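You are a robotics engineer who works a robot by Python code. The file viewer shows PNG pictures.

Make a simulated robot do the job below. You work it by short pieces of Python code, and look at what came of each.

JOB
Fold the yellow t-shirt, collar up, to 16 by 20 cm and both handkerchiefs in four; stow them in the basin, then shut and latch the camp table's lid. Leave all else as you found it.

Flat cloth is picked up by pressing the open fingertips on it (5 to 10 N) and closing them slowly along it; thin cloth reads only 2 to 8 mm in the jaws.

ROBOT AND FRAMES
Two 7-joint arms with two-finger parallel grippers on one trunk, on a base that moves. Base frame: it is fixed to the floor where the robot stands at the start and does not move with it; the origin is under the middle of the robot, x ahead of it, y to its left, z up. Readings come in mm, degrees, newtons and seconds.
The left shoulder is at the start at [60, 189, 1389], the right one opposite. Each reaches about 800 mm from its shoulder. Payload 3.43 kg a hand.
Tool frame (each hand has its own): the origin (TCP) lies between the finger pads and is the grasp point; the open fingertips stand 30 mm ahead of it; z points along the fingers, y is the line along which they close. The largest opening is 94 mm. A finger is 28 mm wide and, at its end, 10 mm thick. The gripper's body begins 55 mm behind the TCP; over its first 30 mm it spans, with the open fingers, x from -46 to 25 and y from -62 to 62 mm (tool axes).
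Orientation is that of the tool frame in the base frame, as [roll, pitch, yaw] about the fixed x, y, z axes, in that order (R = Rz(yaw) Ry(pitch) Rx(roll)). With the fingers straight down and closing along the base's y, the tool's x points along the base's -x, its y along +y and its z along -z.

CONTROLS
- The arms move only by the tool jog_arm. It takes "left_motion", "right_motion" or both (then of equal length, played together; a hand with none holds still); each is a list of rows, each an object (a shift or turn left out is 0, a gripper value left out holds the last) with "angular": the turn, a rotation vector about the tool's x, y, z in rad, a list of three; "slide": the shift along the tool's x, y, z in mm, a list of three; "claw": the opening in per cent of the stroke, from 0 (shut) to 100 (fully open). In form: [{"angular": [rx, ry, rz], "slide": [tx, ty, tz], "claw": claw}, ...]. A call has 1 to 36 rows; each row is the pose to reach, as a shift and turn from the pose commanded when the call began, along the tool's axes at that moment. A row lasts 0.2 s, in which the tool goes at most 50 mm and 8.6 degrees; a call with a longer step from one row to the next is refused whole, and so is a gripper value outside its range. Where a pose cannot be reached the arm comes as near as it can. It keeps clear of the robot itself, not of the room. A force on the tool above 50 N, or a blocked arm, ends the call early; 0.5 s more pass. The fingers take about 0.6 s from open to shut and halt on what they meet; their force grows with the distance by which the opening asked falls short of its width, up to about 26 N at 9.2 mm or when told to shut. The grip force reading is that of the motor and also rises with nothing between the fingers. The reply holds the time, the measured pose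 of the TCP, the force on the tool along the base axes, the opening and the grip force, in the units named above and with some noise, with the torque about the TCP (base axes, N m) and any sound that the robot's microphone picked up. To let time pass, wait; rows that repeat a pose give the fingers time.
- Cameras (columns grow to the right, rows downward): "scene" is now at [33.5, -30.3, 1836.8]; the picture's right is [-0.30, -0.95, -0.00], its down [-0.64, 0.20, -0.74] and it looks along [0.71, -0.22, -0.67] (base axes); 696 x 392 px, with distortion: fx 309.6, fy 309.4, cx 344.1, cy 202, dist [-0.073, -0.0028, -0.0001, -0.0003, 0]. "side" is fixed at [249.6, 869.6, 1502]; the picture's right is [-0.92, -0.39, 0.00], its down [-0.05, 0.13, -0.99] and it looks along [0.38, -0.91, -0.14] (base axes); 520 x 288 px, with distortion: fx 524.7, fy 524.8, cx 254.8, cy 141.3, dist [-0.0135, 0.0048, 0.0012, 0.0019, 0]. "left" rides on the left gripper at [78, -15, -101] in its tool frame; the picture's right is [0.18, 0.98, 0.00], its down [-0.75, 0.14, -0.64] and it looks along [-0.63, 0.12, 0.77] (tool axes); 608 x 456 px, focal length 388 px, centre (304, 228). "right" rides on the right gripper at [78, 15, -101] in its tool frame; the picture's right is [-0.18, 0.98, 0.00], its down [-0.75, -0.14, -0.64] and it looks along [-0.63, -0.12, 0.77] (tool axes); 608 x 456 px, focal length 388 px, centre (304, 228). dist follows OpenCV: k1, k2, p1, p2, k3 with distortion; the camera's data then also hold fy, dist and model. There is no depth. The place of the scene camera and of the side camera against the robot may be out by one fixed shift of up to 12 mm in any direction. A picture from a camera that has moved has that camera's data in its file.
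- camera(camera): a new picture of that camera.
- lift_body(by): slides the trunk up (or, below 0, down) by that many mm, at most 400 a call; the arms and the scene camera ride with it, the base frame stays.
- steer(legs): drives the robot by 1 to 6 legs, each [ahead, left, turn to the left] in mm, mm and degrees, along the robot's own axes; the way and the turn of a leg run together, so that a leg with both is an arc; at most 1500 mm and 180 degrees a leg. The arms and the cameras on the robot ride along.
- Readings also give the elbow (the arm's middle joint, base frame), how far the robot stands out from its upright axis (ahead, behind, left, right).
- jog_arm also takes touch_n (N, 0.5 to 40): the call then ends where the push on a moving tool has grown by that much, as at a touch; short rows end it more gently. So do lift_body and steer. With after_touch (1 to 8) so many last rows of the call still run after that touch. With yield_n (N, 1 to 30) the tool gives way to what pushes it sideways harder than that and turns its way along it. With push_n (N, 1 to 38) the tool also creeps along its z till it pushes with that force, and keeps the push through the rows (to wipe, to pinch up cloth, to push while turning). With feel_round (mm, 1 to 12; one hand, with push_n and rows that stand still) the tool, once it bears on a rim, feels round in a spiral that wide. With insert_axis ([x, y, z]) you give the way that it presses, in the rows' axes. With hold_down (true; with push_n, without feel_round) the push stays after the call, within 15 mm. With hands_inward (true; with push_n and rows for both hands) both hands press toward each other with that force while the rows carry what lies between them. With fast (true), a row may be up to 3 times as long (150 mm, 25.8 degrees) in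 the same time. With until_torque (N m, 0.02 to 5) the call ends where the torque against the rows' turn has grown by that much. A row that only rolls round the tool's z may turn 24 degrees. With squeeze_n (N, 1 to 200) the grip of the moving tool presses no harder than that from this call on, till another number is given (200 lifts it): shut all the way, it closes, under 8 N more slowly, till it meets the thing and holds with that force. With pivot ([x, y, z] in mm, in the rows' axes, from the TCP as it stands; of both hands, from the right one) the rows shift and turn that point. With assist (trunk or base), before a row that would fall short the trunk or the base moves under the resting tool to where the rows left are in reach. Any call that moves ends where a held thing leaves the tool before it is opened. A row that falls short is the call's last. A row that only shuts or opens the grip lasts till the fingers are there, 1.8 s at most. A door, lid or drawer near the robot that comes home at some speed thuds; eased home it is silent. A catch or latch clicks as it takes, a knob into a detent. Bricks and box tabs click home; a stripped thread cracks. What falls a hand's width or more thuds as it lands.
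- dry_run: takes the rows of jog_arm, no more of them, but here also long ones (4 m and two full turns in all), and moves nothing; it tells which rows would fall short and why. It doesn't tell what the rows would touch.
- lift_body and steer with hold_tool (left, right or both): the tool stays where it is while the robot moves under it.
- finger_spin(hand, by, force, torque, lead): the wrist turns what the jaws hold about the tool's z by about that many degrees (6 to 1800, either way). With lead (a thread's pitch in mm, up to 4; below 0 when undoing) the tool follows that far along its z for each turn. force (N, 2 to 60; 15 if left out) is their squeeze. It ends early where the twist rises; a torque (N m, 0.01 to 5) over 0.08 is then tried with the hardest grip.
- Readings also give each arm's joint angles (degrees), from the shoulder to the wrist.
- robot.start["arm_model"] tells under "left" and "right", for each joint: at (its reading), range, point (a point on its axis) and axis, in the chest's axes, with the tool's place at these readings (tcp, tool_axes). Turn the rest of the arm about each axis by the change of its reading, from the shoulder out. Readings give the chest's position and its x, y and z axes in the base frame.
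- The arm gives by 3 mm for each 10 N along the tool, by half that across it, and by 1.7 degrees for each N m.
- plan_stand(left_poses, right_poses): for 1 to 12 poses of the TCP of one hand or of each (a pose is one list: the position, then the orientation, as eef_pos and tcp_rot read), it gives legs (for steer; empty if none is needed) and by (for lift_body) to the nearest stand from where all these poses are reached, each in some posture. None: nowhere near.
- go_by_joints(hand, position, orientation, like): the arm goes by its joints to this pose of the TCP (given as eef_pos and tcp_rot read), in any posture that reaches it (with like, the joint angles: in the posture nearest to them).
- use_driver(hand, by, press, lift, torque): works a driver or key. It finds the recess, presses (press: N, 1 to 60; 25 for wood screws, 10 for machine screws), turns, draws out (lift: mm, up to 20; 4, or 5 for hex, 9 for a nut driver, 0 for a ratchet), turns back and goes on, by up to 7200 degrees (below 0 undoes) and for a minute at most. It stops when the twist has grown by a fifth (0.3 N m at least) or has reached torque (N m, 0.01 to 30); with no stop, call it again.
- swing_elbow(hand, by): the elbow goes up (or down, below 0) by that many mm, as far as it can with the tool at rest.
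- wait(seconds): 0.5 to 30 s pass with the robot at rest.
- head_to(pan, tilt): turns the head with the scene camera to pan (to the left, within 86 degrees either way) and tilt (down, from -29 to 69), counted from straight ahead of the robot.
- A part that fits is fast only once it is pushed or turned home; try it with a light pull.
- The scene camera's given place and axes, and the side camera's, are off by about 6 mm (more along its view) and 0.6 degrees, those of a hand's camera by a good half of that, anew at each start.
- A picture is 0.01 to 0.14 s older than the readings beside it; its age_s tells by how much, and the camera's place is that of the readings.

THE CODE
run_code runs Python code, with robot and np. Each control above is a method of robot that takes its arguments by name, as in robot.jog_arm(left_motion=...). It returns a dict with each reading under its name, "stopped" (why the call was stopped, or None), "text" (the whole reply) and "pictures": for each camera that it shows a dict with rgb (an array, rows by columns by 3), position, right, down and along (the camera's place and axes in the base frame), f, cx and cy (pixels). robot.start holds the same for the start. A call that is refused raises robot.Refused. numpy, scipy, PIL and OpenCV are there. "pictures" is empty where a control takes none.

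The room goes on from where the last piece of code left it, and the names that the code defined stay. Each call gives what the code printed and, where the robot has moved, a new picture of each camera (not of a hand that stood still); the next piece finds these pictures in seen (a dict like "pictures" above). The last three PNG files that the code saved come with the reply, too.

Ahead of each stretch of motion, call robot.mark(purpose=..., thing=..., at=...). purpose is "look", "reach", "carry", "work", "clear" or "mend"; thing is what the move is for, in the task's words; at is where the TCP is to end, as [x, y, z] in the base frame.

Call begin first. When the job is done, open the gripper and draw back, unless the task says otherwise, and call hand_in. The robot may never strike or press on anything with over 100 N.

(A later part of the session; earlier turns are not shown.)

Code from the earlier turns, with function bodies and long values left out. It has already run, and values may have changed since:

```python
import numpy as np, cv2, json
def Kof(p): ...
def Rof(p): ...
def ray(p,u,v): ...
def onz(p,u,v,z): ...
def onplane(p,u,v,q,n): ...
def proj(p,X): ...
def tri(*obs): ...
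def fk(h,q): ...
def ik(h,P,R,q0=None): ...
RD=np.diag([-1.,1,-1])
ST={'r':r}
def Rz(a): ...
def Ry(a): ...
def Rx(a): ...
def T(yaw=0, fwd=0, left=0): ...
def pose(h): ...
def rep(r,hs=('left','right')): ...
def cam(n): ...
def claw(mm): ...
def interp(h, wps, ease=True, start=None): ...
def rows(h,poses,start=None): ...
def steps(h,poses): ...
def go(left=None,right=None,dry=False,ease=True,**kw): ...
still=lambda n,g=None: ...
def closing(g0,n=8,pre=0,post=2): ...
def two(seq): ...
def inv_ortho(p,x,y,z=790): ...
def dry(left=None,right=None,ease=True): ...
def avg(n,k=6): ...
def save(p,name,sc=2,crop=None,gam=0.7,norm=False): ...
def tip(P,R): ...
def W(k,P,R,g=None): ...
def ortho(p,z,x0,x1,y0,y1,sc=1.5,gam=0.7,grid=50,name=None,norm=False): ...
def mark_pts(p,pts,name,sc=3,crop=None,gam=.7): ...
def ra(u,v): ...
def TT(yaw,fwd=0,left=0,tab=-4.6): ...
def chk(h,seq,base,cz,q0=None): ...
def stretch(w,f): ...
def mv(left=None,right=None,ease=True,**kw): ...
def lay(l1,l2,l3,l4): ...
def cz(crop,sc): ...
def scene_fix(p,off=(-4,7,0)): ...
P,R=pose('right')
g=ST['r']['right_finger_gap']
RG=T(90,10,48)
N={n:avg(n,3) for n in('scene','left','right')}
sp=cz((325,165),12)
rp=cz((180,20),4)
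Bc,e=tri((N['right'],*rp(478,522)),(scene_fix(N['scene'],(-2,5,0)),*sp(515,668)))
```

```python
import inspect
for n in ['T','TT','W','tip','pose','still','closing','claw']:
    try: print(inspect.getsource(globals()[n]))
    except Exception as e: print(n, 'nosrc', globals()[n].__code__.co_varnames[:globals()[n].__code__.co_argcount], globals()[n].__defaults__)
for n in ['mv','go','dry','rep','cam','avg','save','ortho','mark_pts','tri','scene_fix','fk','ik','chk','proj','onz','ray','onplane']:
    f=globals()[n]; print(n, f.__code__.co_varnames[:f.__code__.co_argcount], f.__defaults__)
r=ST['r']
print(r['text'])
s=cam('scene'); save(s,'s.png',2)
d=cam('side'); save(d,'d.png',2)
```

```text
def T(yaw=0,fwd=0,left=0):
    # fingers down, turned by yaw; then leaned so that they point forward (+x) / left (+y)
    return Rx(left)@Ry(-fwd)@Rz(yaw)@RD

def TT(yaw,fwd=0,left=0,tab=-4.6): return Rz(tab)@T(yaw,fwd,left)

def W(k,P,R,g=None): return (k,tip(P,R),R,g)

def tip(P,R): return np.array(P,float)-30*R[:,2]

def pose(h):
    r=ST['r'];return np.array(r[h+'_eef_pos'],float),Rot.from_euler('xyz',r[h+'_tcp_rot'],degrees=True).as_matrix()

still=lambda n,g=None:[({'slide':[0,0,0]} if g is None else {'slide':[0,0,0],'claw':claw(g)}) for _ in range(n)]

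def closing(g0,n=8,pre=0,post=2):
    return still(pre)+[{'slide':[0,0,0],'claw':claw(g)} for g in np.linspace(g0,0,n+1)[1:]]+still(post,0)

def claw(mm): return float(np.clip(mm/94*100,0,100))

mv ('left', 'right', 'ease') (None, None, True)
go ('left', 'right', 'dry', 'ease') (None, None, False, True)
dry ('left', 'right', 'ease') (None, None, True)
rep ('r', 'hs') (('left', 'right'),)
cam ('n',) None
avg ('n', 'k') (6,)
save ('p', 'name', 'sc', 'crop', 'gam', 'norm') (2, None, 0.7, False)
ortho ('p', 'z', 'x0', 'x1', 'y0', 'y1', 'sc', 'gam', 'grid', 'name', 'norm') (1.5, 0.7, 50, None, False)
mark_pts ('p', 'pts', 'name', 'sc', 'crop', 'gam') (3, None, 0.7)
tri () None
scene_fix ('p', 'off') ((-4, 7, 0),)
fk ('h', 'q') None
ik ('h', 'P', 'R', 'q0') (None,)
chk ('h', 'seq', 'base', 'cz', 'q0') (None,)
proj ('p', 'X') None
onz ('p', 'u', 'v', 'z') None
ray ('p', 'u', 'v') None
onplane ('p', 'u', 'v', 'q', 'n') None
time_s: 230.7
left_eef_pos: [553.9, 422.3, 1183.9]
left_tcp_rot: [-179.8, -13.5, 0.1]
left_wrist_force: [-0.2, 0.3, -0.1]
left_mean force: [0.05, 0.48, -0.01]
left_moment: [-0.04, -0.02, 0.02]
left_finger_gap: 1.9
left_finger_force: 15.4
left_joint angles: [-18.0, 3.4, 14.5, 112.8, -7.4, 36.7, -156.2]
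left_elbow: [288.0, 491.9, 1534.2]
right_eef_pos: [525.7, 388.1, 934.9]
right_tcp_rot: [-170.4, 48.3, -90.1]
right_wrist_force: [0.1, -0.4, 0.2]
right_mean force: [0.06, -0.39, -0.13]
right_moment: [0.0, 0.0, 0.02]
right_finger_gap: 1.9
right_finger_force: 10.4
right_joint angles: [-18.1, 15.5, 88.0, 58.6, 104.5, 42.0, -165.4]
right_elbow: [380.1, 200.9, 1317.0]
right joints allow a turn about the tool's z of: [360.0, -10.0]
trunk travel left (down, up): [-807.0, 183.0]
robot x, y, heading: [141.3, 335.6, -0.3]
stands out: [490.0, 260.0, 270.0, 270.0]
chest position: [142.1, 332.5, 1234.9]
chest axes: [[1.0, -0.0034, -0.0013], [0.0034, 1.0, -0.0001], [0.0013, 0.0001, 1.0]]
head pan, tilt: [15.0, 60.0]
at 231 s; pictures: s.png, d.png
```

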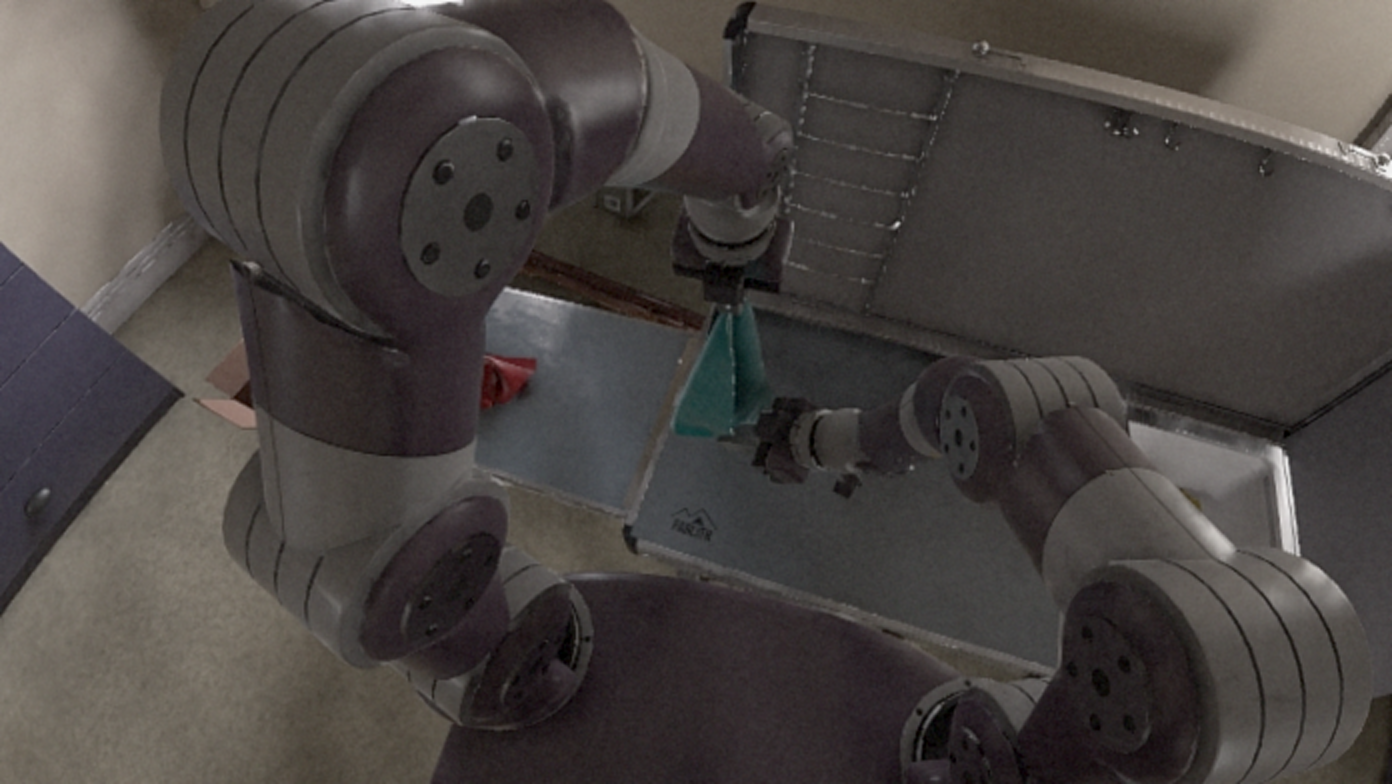

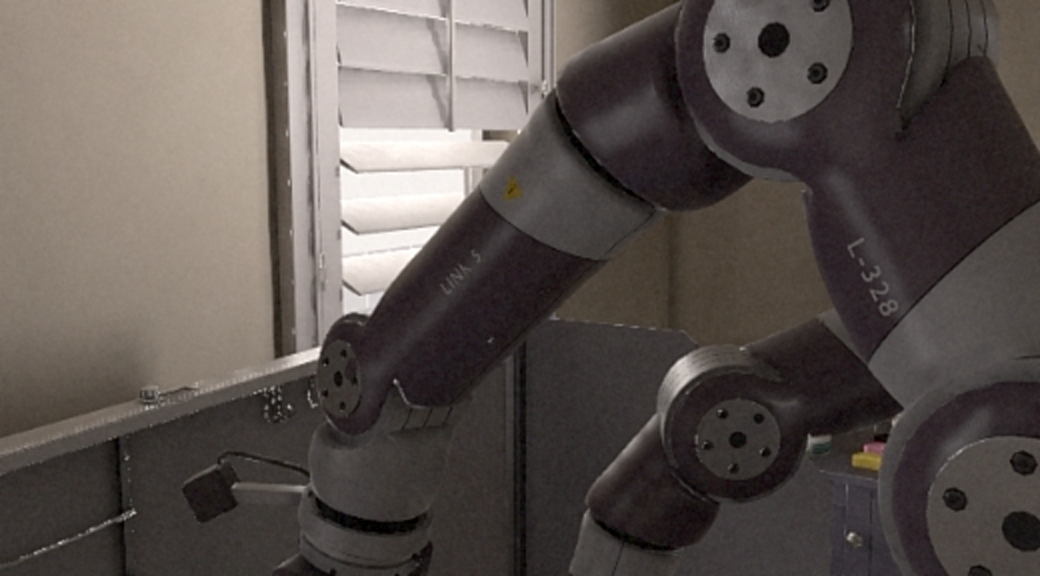

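```python
def TP(yaw,fwd=0,left=0,tab=-4.6): return Rz(tab)@Ry(-fwd)@Rx(left)@Rz(yaw)@RD
ex=Rz(-4.6)@np.array([1.,0,0]); ey=Rz(-4.6)@np.array([0,1.,0]); ez=np.array([0,0,1.])
OFFR=np.array([6,-5,-5.3])   # right-frame reading minus left-frame reading
c0=np.array([490,265,1085.])
half=113
Lw=[W(6,[548,412,1150],T(-150,13,-10)),W(12,[520,392,1120],T(-115,12,-22)),W(18,c0+half*ey,TP(-90,10,-28))]
Rw=[W(6,[522,300,965],T(90,10,25)),W(12,[500,200,1035],T(90,10,0)),W(18,c0-half*ey+OFFR+[0,0,-5],TP(90,10,-22))]
for a,b in zip(Lw,Rw):
    print(np.linalg.norm((a[1]+30*a[2][:,2])-(b[1]+30*b[2][:,2])))
print(go(Lw,Rw,dry=True))
```

```text
217.81873197684354
210.92415698539605
230.8209496179479
left max step (np.float64(9.1), np.float64(7.5))
right max step (np.float64(25.3), np.float64(5.1))
every row is in reach
None
at 231 s; pictures: scene, side
```

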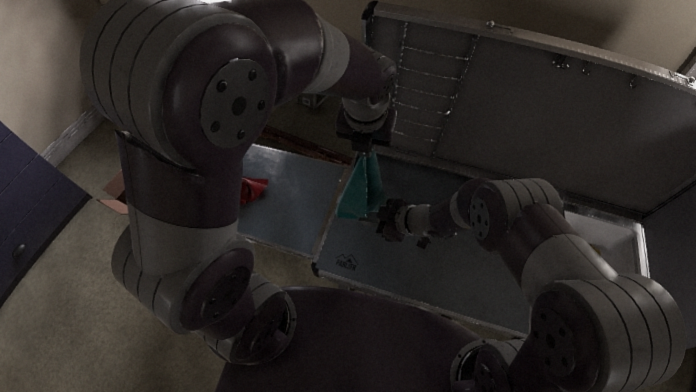

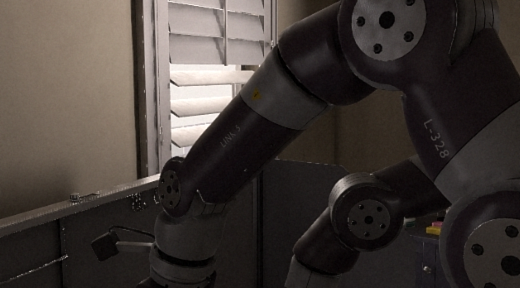

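```python
robot.mark(purpose='work',thing='teal handkerchief',at=[float(v) for v in Lw[-1][1]])
r=mv(Lw,Rw)
s=cam('scene'); save(s,'s.png',3,crop=(230,80,520,300))
save(cam('left'),'l.png',1.5); save(cam('right'),'r.png',1.5)
```

```text
t 234.8 stopped None base [141.3, 335.6, -0.3] chestz 1234.9
  left [495.0, 391.7, 1111.7] [168.5, 27.6, 79.6] F [0.3, 0.6, -0.1] gap 1.9 15.0 q [-6.3, 0.3, 30.7, 120.7, 60.5, 32.3, -144.7]
  right [480.9, 159.9, 1103.1] [-168.9, -21.6, -98.9] F [0.1, -0.4, 0.1] gap 1.9 13.7 q [-21.0, 16.7, 2.7, 137.4, -48.0, 33.5, -19.6]
  >> left joints allow a turn about the tool's z of: [40.0, -320.0]
  >> right joints allow a turn about the tool's z of: [200.0, -150.0]
at 236 s; pictures: scene, right, left, side, s.png, l.png, r.png
```

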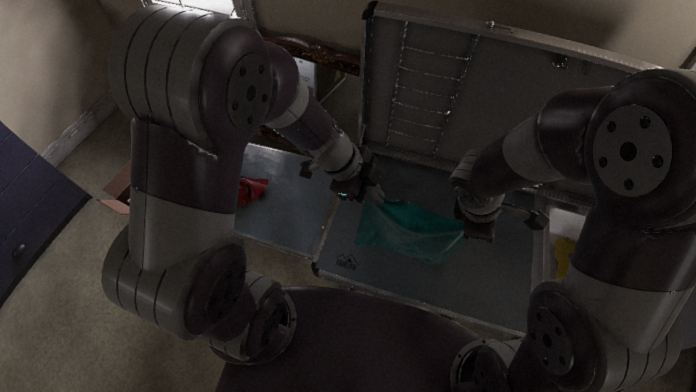

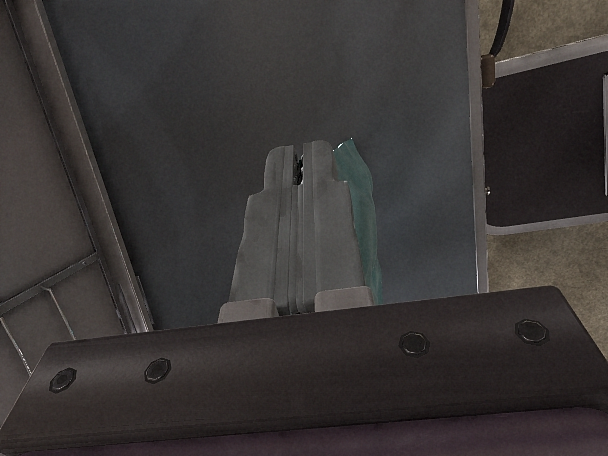

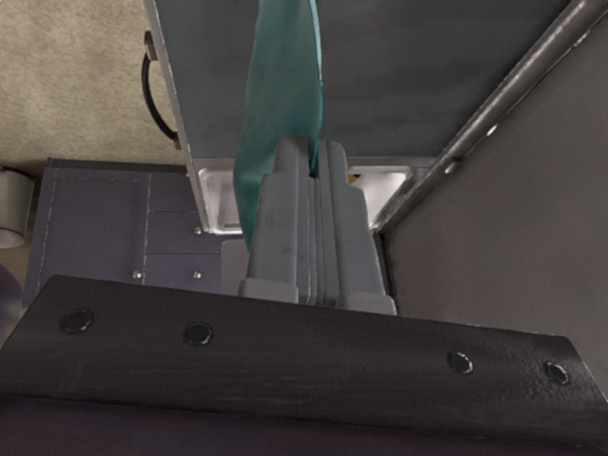

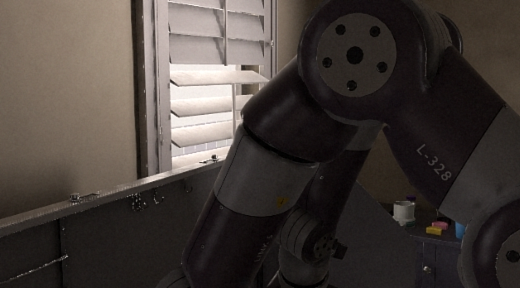

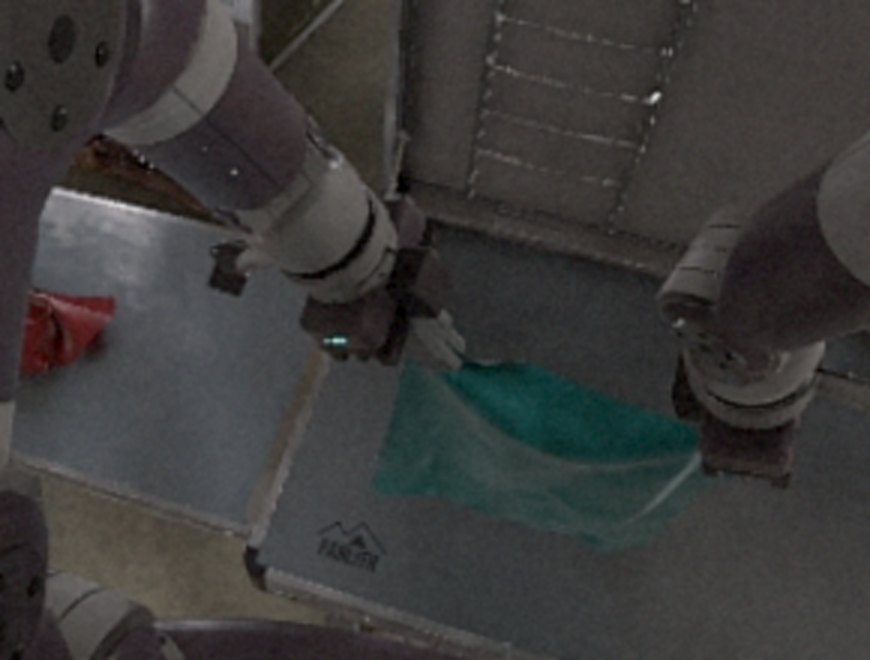

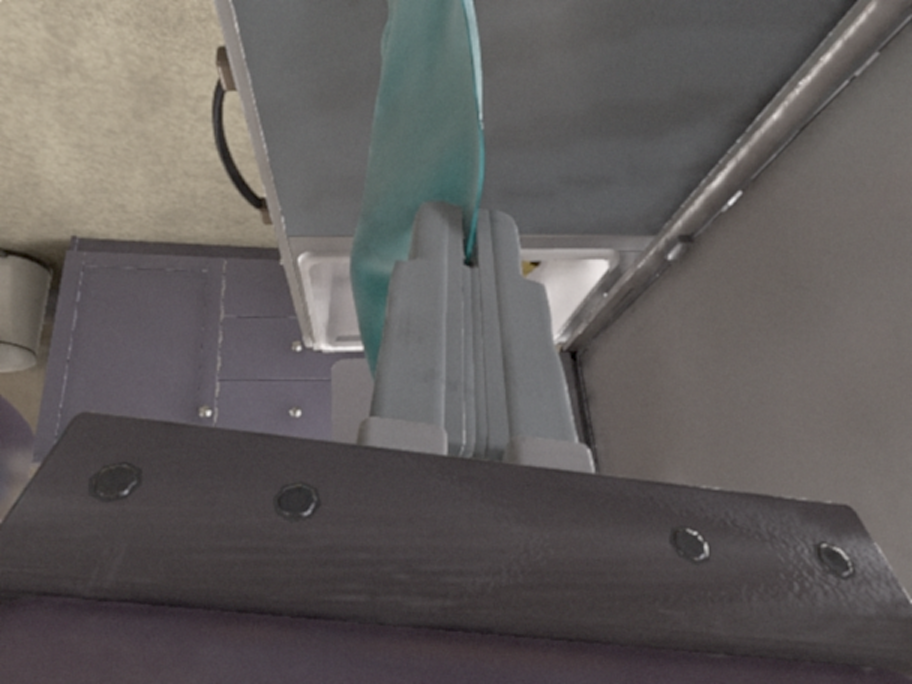

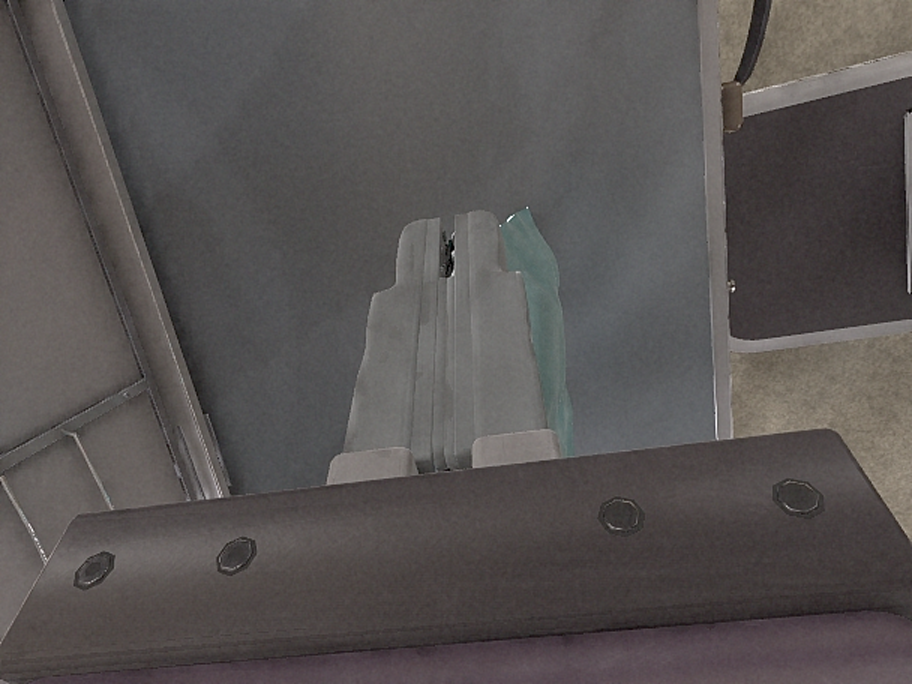

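```python
import cv2
from PIL import Image
def rect(p,O,U,V,u0,u1,v0,v1,sc=2,gam=0.7,grid=50,name='o.png',pts=()):
    us=np.arange(u0,u1,1/sc); vs=np.arange(v0,v1,1/sc)
    uu,vv=np.meshgrid(us,vs)
    X=np.array(O)[None,None]+uu[...,None]*np.array(U)+vv[...,None]*np.array(V)
    px=np.array(proj(p,X.reshape(-1,3))).reshape(-1,2).reshape(len(vs),len(us),2).astype(np.float32)
    im=cv2.remap(np.array(p['rgb']).astype(np.float32),px[...,0],px[...,1],cv2.INTER_CUBIC)
    im=(np.clip(im/255,0,1)**gam*255).astype(np.uint8).copy()
    for u in np.arange(np.ceil(u0/grid)*grid,u1,grid):
        x=int((u-u0)*sc); im[::4,x]=255; cv2.putText(im,str(int(u)),(x+2,12),0,0.4,(255,255,0),1)
    for v in np.arange(np.ceil(v0/grid)*grid,v1,grid):
        y=int((v-v0)*sc); im[y,::4]=255; cv2.putText(im,str(int(v)),(2,y+12),0,0.4,(255,255,0),1)
    for P in pts:
        d=np.array(P)-O; cv2.circle(im,(int((d@U-u0)*sc),int((d@V-v0)*sc)),4,(255,0,0),1)
    Image.fromarray(im).save(name); return im
sa=scene_fix(avg('scene',8))
PL,RL=pose('left');PR,RR=pose('right')
fl=PL+30*RL[:,2]; fr=PR+30*RR[:,2]-OFFR
print(fl,fr,np.linalg.norm(fl-fr))
rect(sa,(fl+fr)/2,-ey,-ez,-200,200,-80,330,2.2,pts=[fl,fr]);
```

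```text
[ 498.4  377.2 1085.6] [ 478.9  153.3 1081. ] 224.81886328521128
at 236 s; pictures: o.png
```

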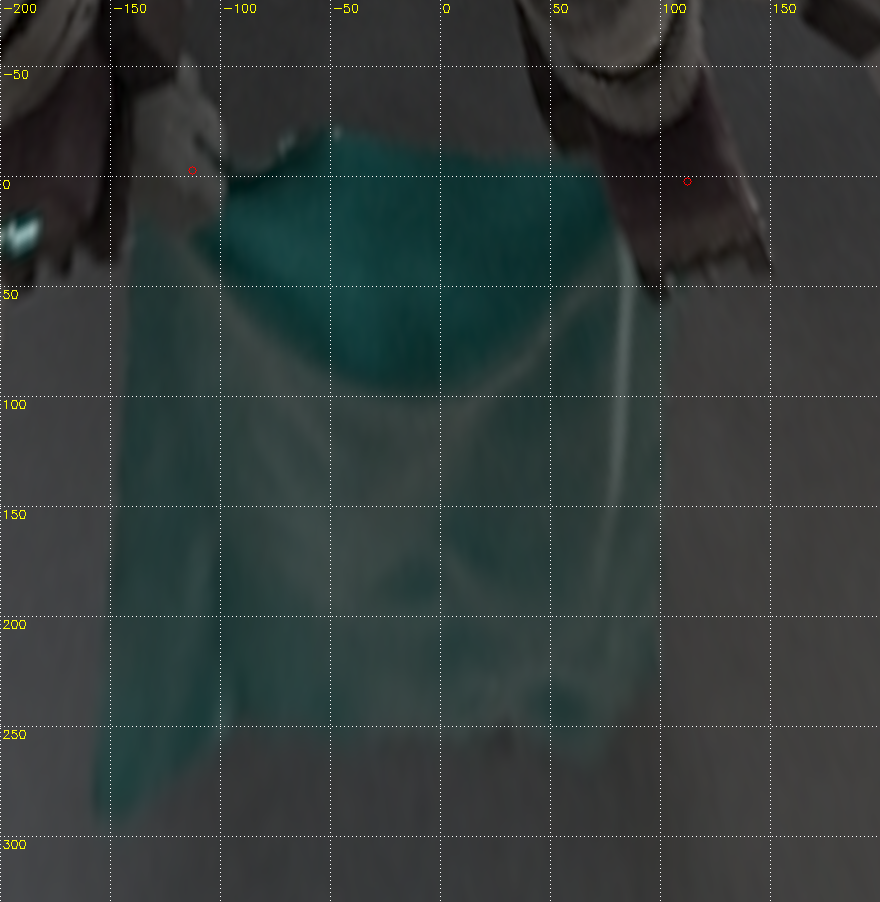

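```python
def both(k,c,half,fwd,ll=-28,lr=-22,g=None,dz=-3,tab=-4.6):
    e=Rz(tab)@np.array([0,1.,0]); c=np.array(c,float)
    return W(k,c+half*e,TP(-90,fwd,ll,tab),g),W(k,c-half*e+OFFR+[0,0,dz],TP(90,fwd,lr,tab),g)
def two(seq): return [a for a,b in seq],[b for a,b in seq]
cen=lambda x,z:np.array([x,265-(x-490)*np.tan(np.radians(4.6)),z])
Lw,Rw=two([both(4,cen(500,1030),116,8),both(8,cen(548,985),116.5,5),both(15,cen(640,905),116.5,5)])
go(Lw,Rw,dry=True)
robot.mark(purpose='work',thing='teal handkerchief',at=[float(v) for v in Lw[-1][1]])
r=mv(Lw,Rw)
sa=scene_fix(avg('scene',6)); ortho(sa,793,380,760,80,460,2.2,name='o.png')
```

```text
left max step (np.float64(23.2), np.float64(1.0))
right max step (np.float64(23.2), np.float64(1.0))
every row is in reach
t 239.3 stopped None base [141.3, 335.6, -0.3] chestz 1232.5
  left [647.7, 383.7, 930.3] [174.7, 28.0, 83.1] F [0.1, 0.6, 0.1] gap 1.9 15.5 q [-5.0, 51.2, 24.3, 77.9, 55.7, 34.7, -139.3]
  right [635.1, 143.0, 923.6] [-174.6, -22.0, -96.8] F [0.1, 0.2, -0.1] gap 1.9 12.9 q [-10.6, 60.3, 3.1, 94.5, -46.5, 32.0, -31.8]
  >> left joints allow a turn about the tool's z of: [40.0, -310.0]
  >> right joints allow a turn about the tool's z of: [210.0, -140.0]
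at 239 s; pictures: scene, right, left, side, o.png
```

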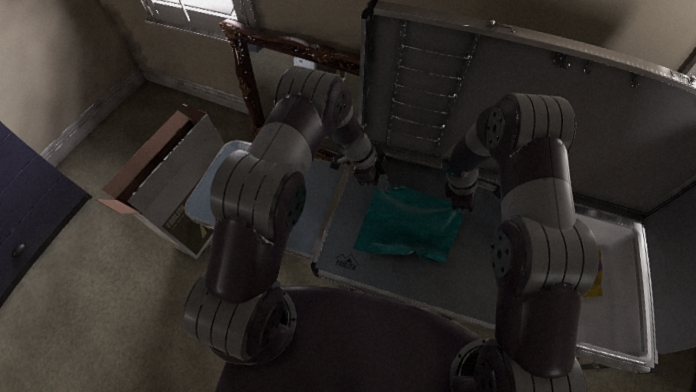

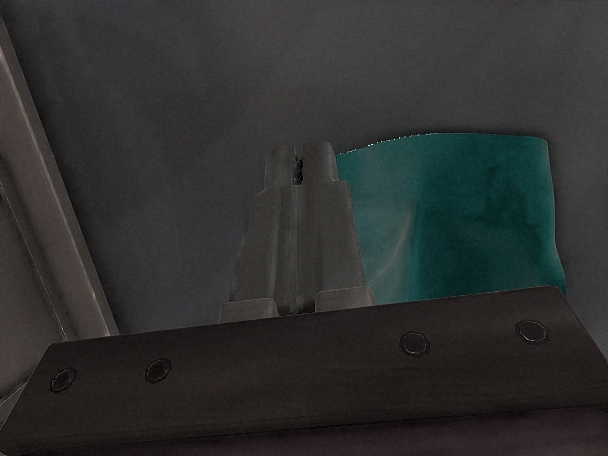

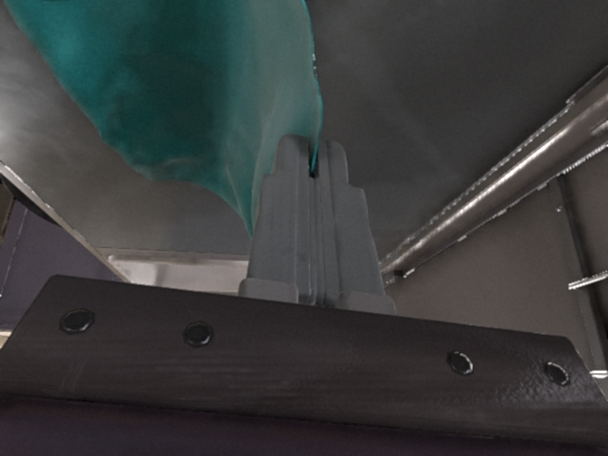

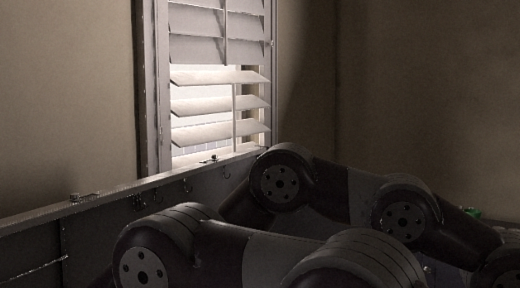

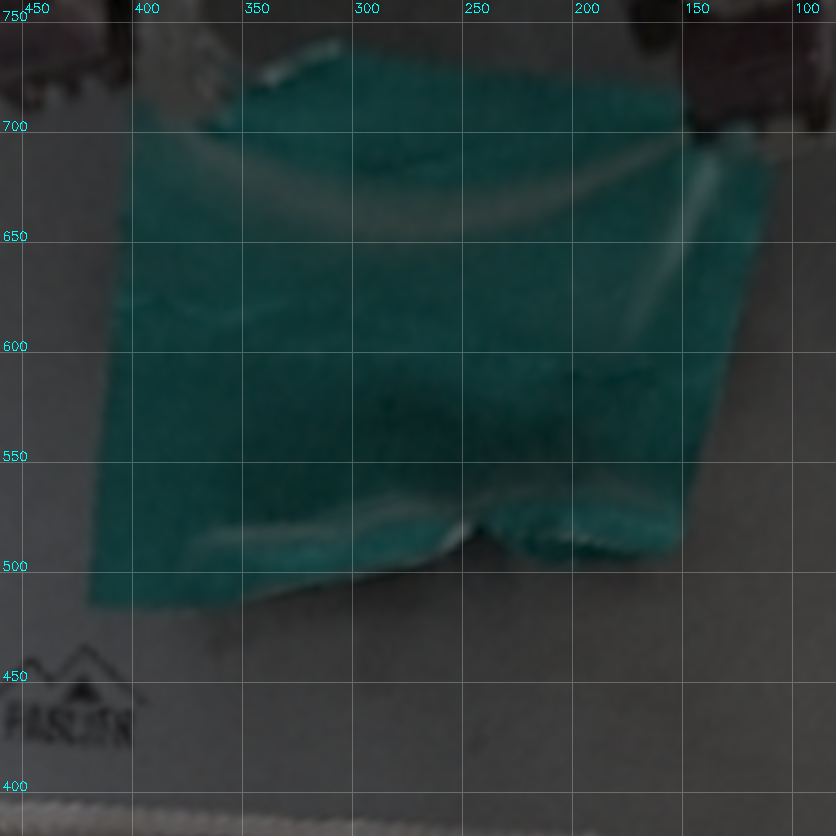

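```python
la=avg('left',6); ra=avg('right',6)
save(sa,'s.png',7,crop=(340,165,490,280),gam=0.55)
save(la,'l.png',3,crop=(0,0,340,260),gam=0.55)
save(ra,'r.png',3.5,crop=(320,100,608,320),gam=0.5)
```

```text
at 239 s; pictures: s.png, l.png, r.png
```

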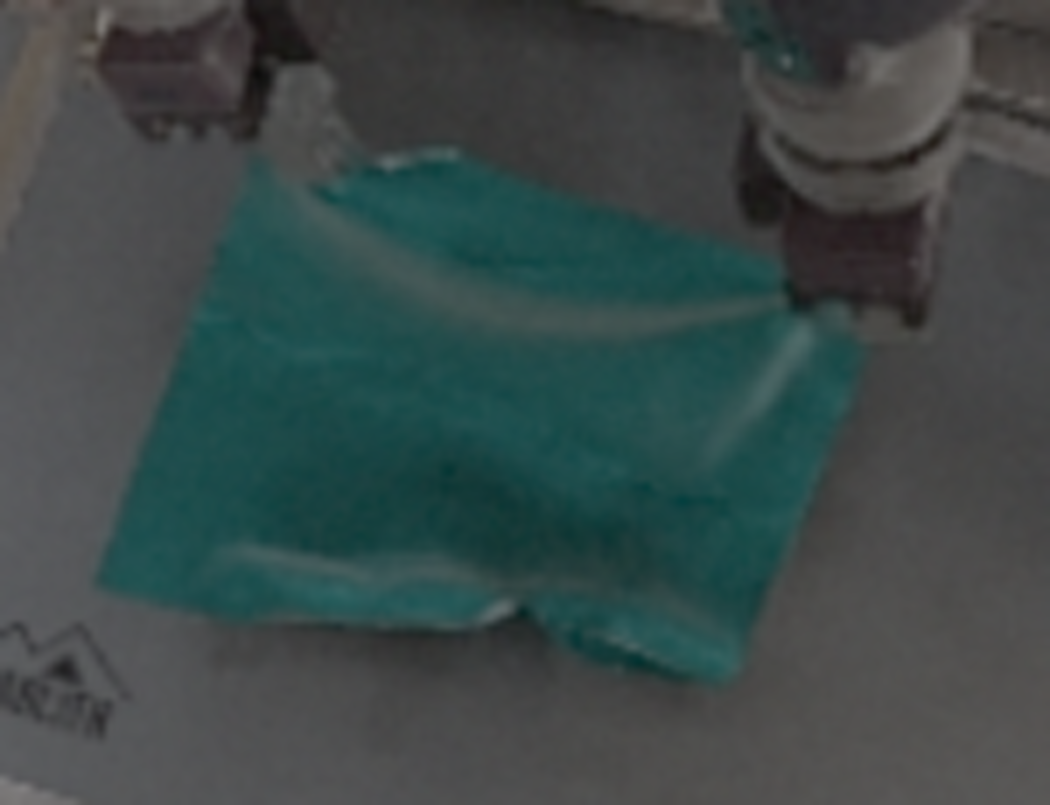

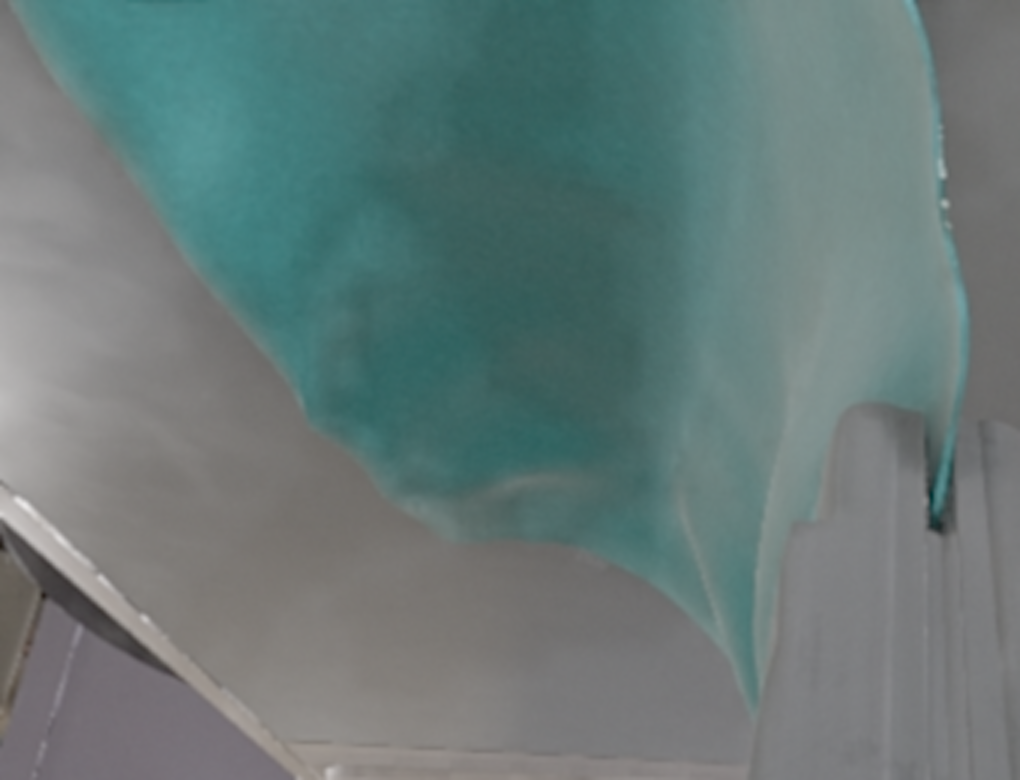

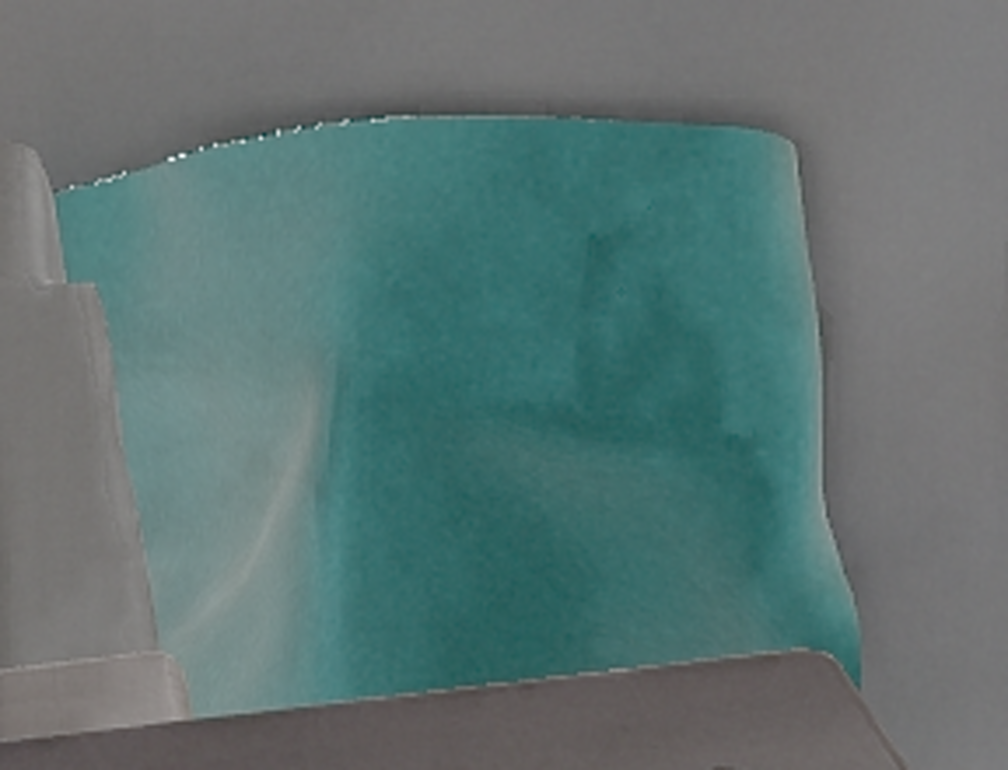

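```python
Lw,Rw=two([both(6,cen(560,1030),121,5),both(11,cen(450,1085),125,3),both(15,cen(360,1075),125,0),both(19,cen(345,1020),125,0)])
go(Lw,Rw,dry=True)
Lw2,Rw2=two([both(6,cen(560,1030),121,5),both(11,cen(450,1085),125,8),both(15,cen(375,1075),125,10),both(19,cen(360,1020),125,10)])
go(Lw2,Rw2,dry=True)
```

```text
left max step (np.float64(33.0), np.float64(1.0))
right max step (np.float64(33.0), np.float64(1.0))
right hand would fall short: row 17, 18, 19 (row 17: the arm would meet the robot's body; short by 20.0 mm and 0.0 degrees; the last pose is in reach with the trunk moved by -100.0 mm; with assist the robot looks for a place from which the rows are in reach)
left max step (np.float64(33.0), np.float64(0.8))
right max step (np.float64(33.0), np.float64(0.8))
left hand would fall short: row 17, 18, 19 (row 17: joint 2, 7 at its end (1 is at the shoulder); short by 8.0 mm and 0.0 degrees; another posture of the arm reaches the last pose; with assist the robot looks for a place from which the rows are in reach)
right hand would fall short: row 17, 18, 19 (row 17: the arm would meet the robot's body; short by 21.0 mm and 0.0 degrees; the last pose is in reach with the trunk moved by -250.0 mm; with assist the robot looks for a place from which the rows are in reach)
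at 239 s; pictures: scene, side
```

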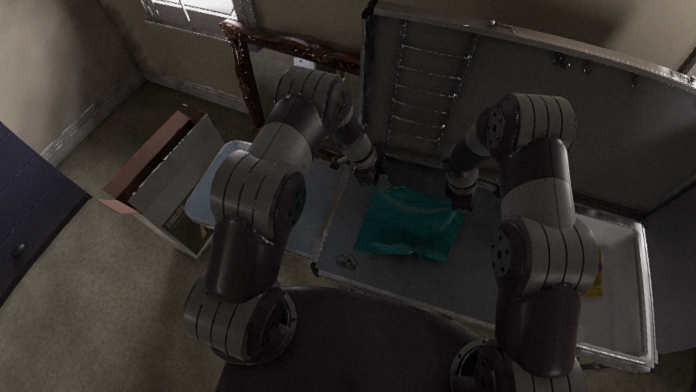

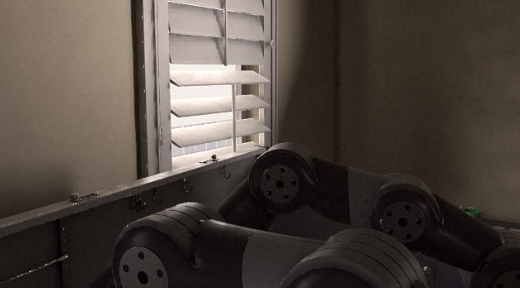

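```python
Lw,Rw=two([both(6,cen(560,1030),121,5),both(13,cen(405,1078),125,4)])
robot.mark(purpose='mend',thing='teal handkerchief',at=[float(v) for v in Lw[-1][1]])
r=mv(Lw,Rw)
robot.wait(seconds=0.7)
sa=scene_fix(avg('scene',8))
PL,RL=pose('left');PR,RR=pose('right')
fl=PL+30*RL[:,2]; fr=PR+30*RR[:,2]-OFFR
print(fl,fr,np.linalg.norm(fl-fr))
rect(sa,(fl+fr)/2,-ey,-ez,-200,200,-80,330,2.0,pts=[fl,fr]);
```

```text
t 242.4 stopped None base [141.3, 335.6, -0.3] chestz 1232.5
  left [412.9, 409.6, 1104.2] [175.6, 28.1, 83.1] F [-0.1, -2.9, 0.1] gap 1.9 14.5 q [-3.8, -7.3, 30.3, 135.0, 59.3, 33.3, -145.6]
  right [399.6, 153.1, 1097.8] [-175.6, -21.7, -95.8] F [0.8, 3.3, 0.2] gap 1.9 13.3 q [-24.5, 6.2, 9.3, 146.5, -41.9, 32.4, -22.2]
  >> left joints allow a turn about the tool's z of: [30.0, -320.0]
  >> right joints allow a turn about the tool's z of: [200.0, -150.0]
[ 413.5  395.3 1077.8] [ 394.8  146.9 1075.3] 249.18931002365613
at 244 s; pictures: scene, right, left, side, o.png
```

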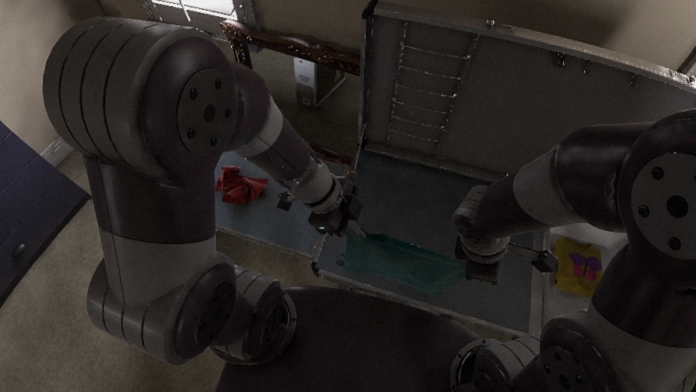

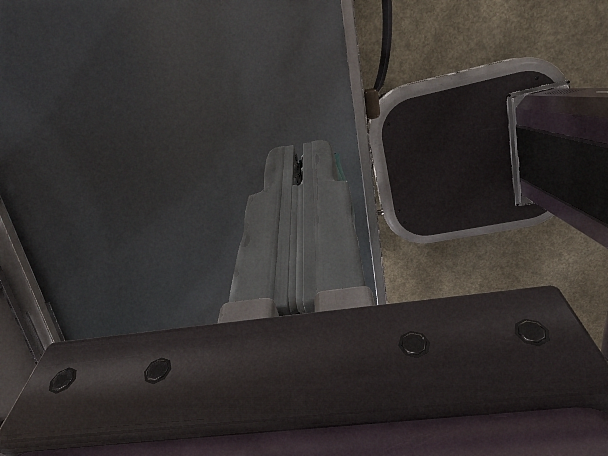

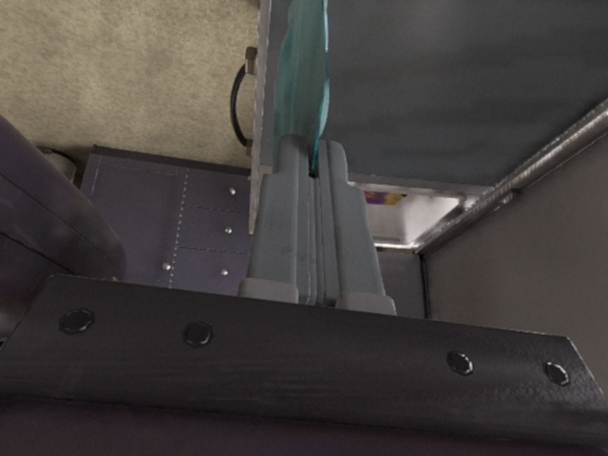

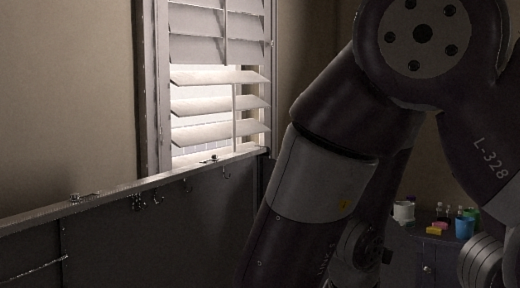

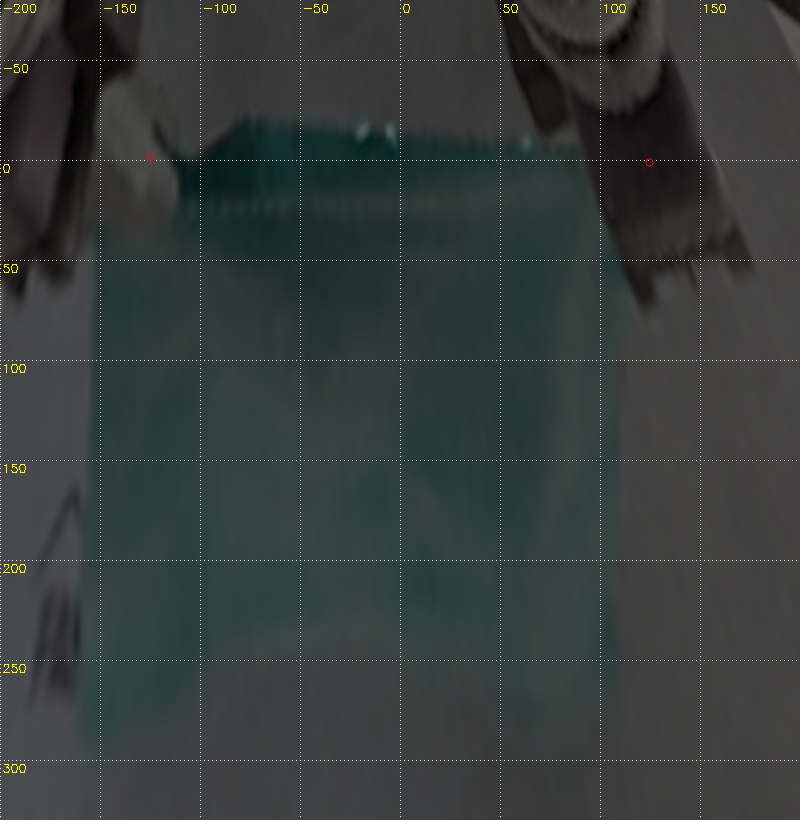

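```python
Lw,Rw=two([both(3,cen(425,1056),122.5,4),both(6,cen(485,1034),122,4),both(9,cen(550,1005),122,4),both(16,cen(645,915),122,5)])
robot.mark(purpose='work',thing='teal handkerchief',at=[float(v) for v in Lw[-1][1]])
r=mv(Lw,Rw)
sa=scene_fix(avg('scene',6)); ortho(sa,793,380,760,80,460,2.2,name='o.png')
la=avg('left',4); ra=avg('right',4)
```

```text
t 247.5 stopped None base [141.3, 335.6, -0.3] chestz 1230.2
  left [654.6, 390.4, 941.9] [174.3, 27.6, 82.8] F [-0.1, -0.7, 0.2] gap 1.9 15.0 q [-4.2, 49.1, 25.4, 76.6, 52.5, 35.9, -136.7]
  right [640.4, 135.3, 933.6] [-175.0, -22.2, -96.9] F [0.1, 1.0, -0.1] gap 1.9 13.0 q [-9.5, 57.0, 6.8, 91.6, -44.0, 33.8, -35.8]
  >> left joints allow a turn about the tool's z of: [40.0, -310.0]
  >> right joints allow a turn about the tool's z of: [220.0, -130.0]
at 248 s; pictures: scene, right, left, side, o.png
```

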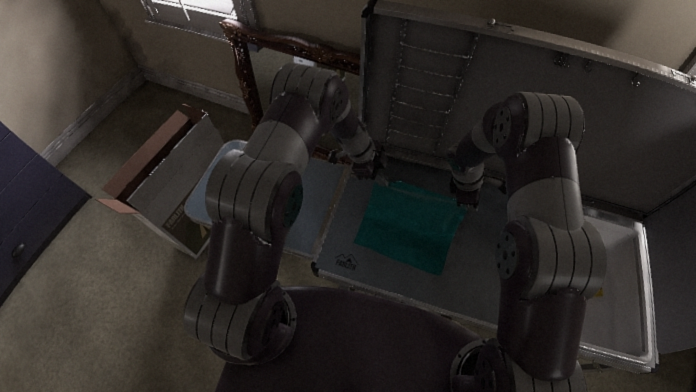

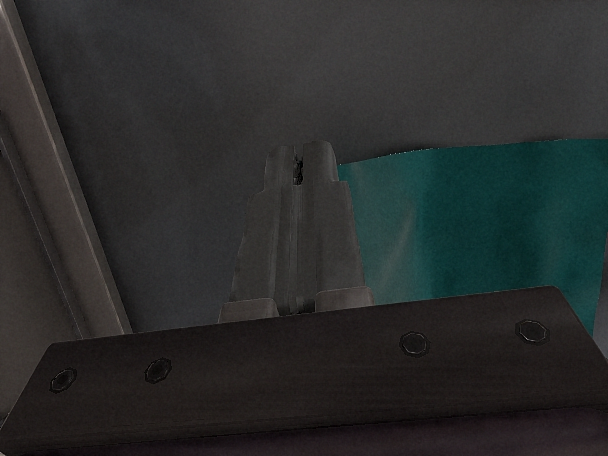

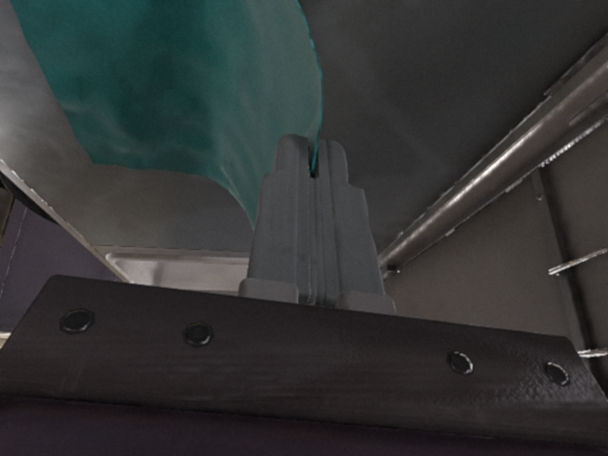

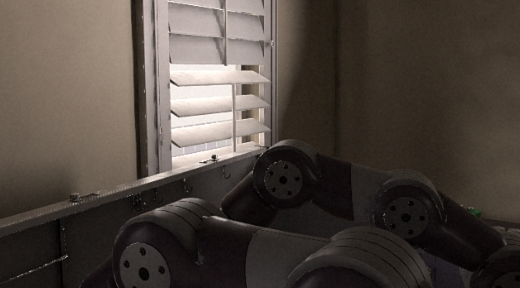

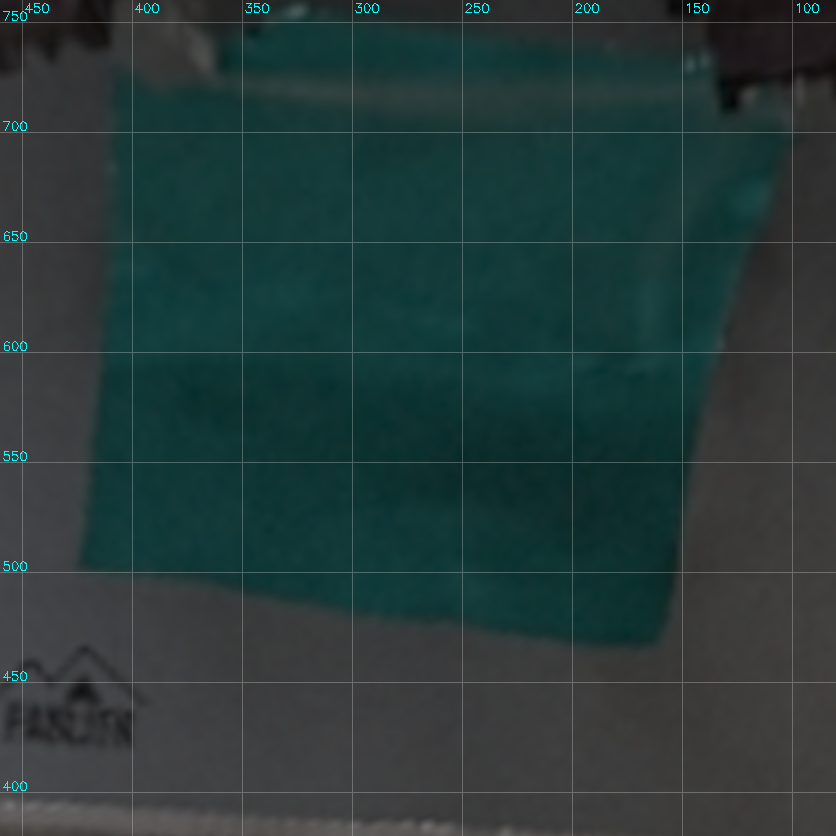

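```python
print('C left cam',onz(la,93,163,793.5))
for uv in [(150,169),(200,176),(40,55),(15,5)]: print(onz(la,*uv,793.5))
for uv in [(607,140),(607,232),(586,328),(550,141),(450,146)]: print('right',onz(ra,*uv,788)-OFFR)
PL,RL=pose('left');PR,RR=pose('right')
fl=PL+30*RL[:,2]; fr=PR+30*RR[:,2]-OFFR; print(fl,fr)
mark_pts(sa,[fl,fr,onz(la,93,163,793.5)],'s.png',6,(335,160,500,290))
```

```text
C left cam [469.2 167.4 793.5]
[520.9 160.4 793.5]
[568.1 150.2 793.5]
[490.2 302.1 793.5]
[495.6 338.5 793.5]
right [470.6 171.7 793.3]
right [472.6 232.2 793.3]
right [488.4 303.4 793.3]
right [501.9 164.5 793.3]
right [560.5 153.1 793.3]
[655.8 376.3 915.4] [635.6 128.8 911.2]
at 248 s; pictures: s.png
```

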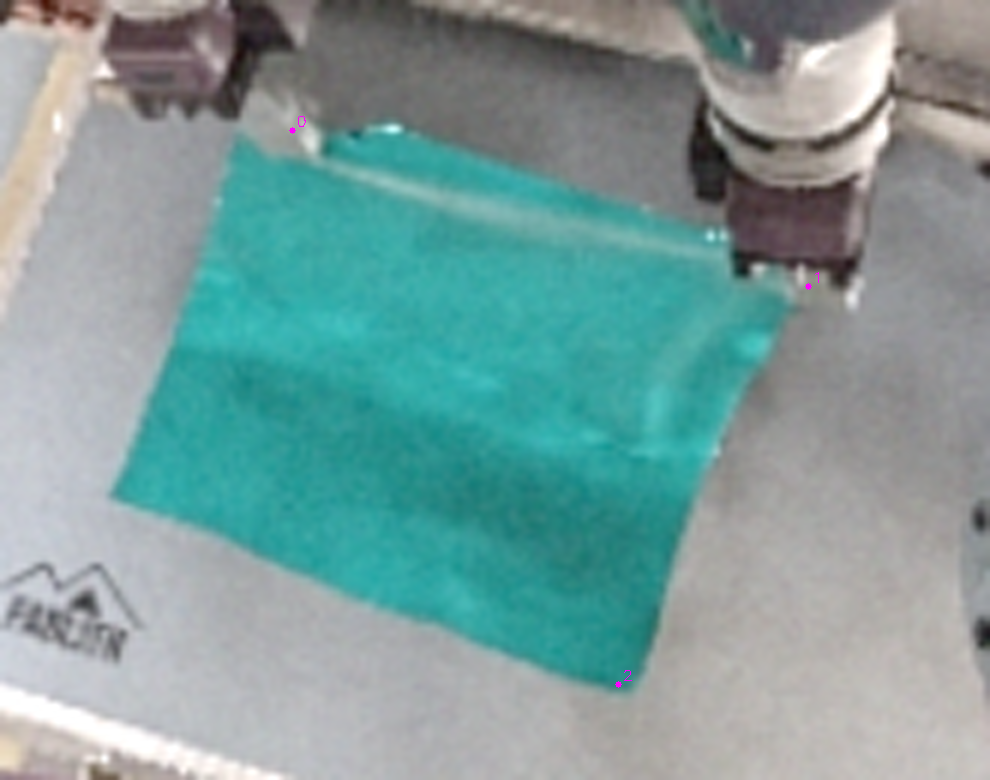

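```python
tb=-7
Lw,Rw=two([both(4,(597,262,903),122,14,tab=-5.3),both(8,(547,276,869),122,27,tab=-6),both(12,(516,284,834),122,38,tab=-6.3),both(16,(503,287,814),122,42,tab=-6.3,dz=0)])
go(Lw,Rw,dry=True)
robot.mark(purpose='work',thing='teal handkerchief',at=[float(v) for v in Lw[-1][1]])
r=mv(Lw,Rw)
sa=scene_fix(avg('scene',6),(-3,12,0)); ortho(sa,795,380,760,80,460,2.2,name='o.png')
la=avg('left',4); ra=avg('right',4)
save(la,'l.png',1.6,gam=0.6);save(ra,'r.png',1.6,gam=0.6)
```

```text
left max step (np.float64(17.7), np.float64(3.5))
right max step (np.float64(18.6), np.float64(3.4))
left hand would fall short: row 7, 8, 9, 10, 11, 12, 13, 14, 15, 16 (row 7: joint 3, 7 at its end (1 is at the shoulder); short by 15.0 mm and 3.0 degrees; another posture of the arm reaches the last pose; with assist the robot looks for a place from which the rows are in reach)
left hand would fall short: row 7, 8, 9, 10, 11, 12, 13, 14, 15, 16 (row 7: joint 3, 7 at its end (1 is at the shoulder); short by 15.0 mm and 3.0 degrees; another posture of the arm reaches the last pose; with assist the robot looks for a place from which the rows are in reach)
Traceback (most recent call last):
  File "code75", line 6, in <module>
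    r=mv(Lw,Rw)
  File "code46", line 18, in mv
    if not dry(l,r_,ease): raise RuntimeError('dry run failed')
                           ^^^^^^^^^^^^^^^^^^^^^^^^^^^^^^^^^^^^
RuntimeError: dry run failed
at 248 s; pictures: scene, side
```

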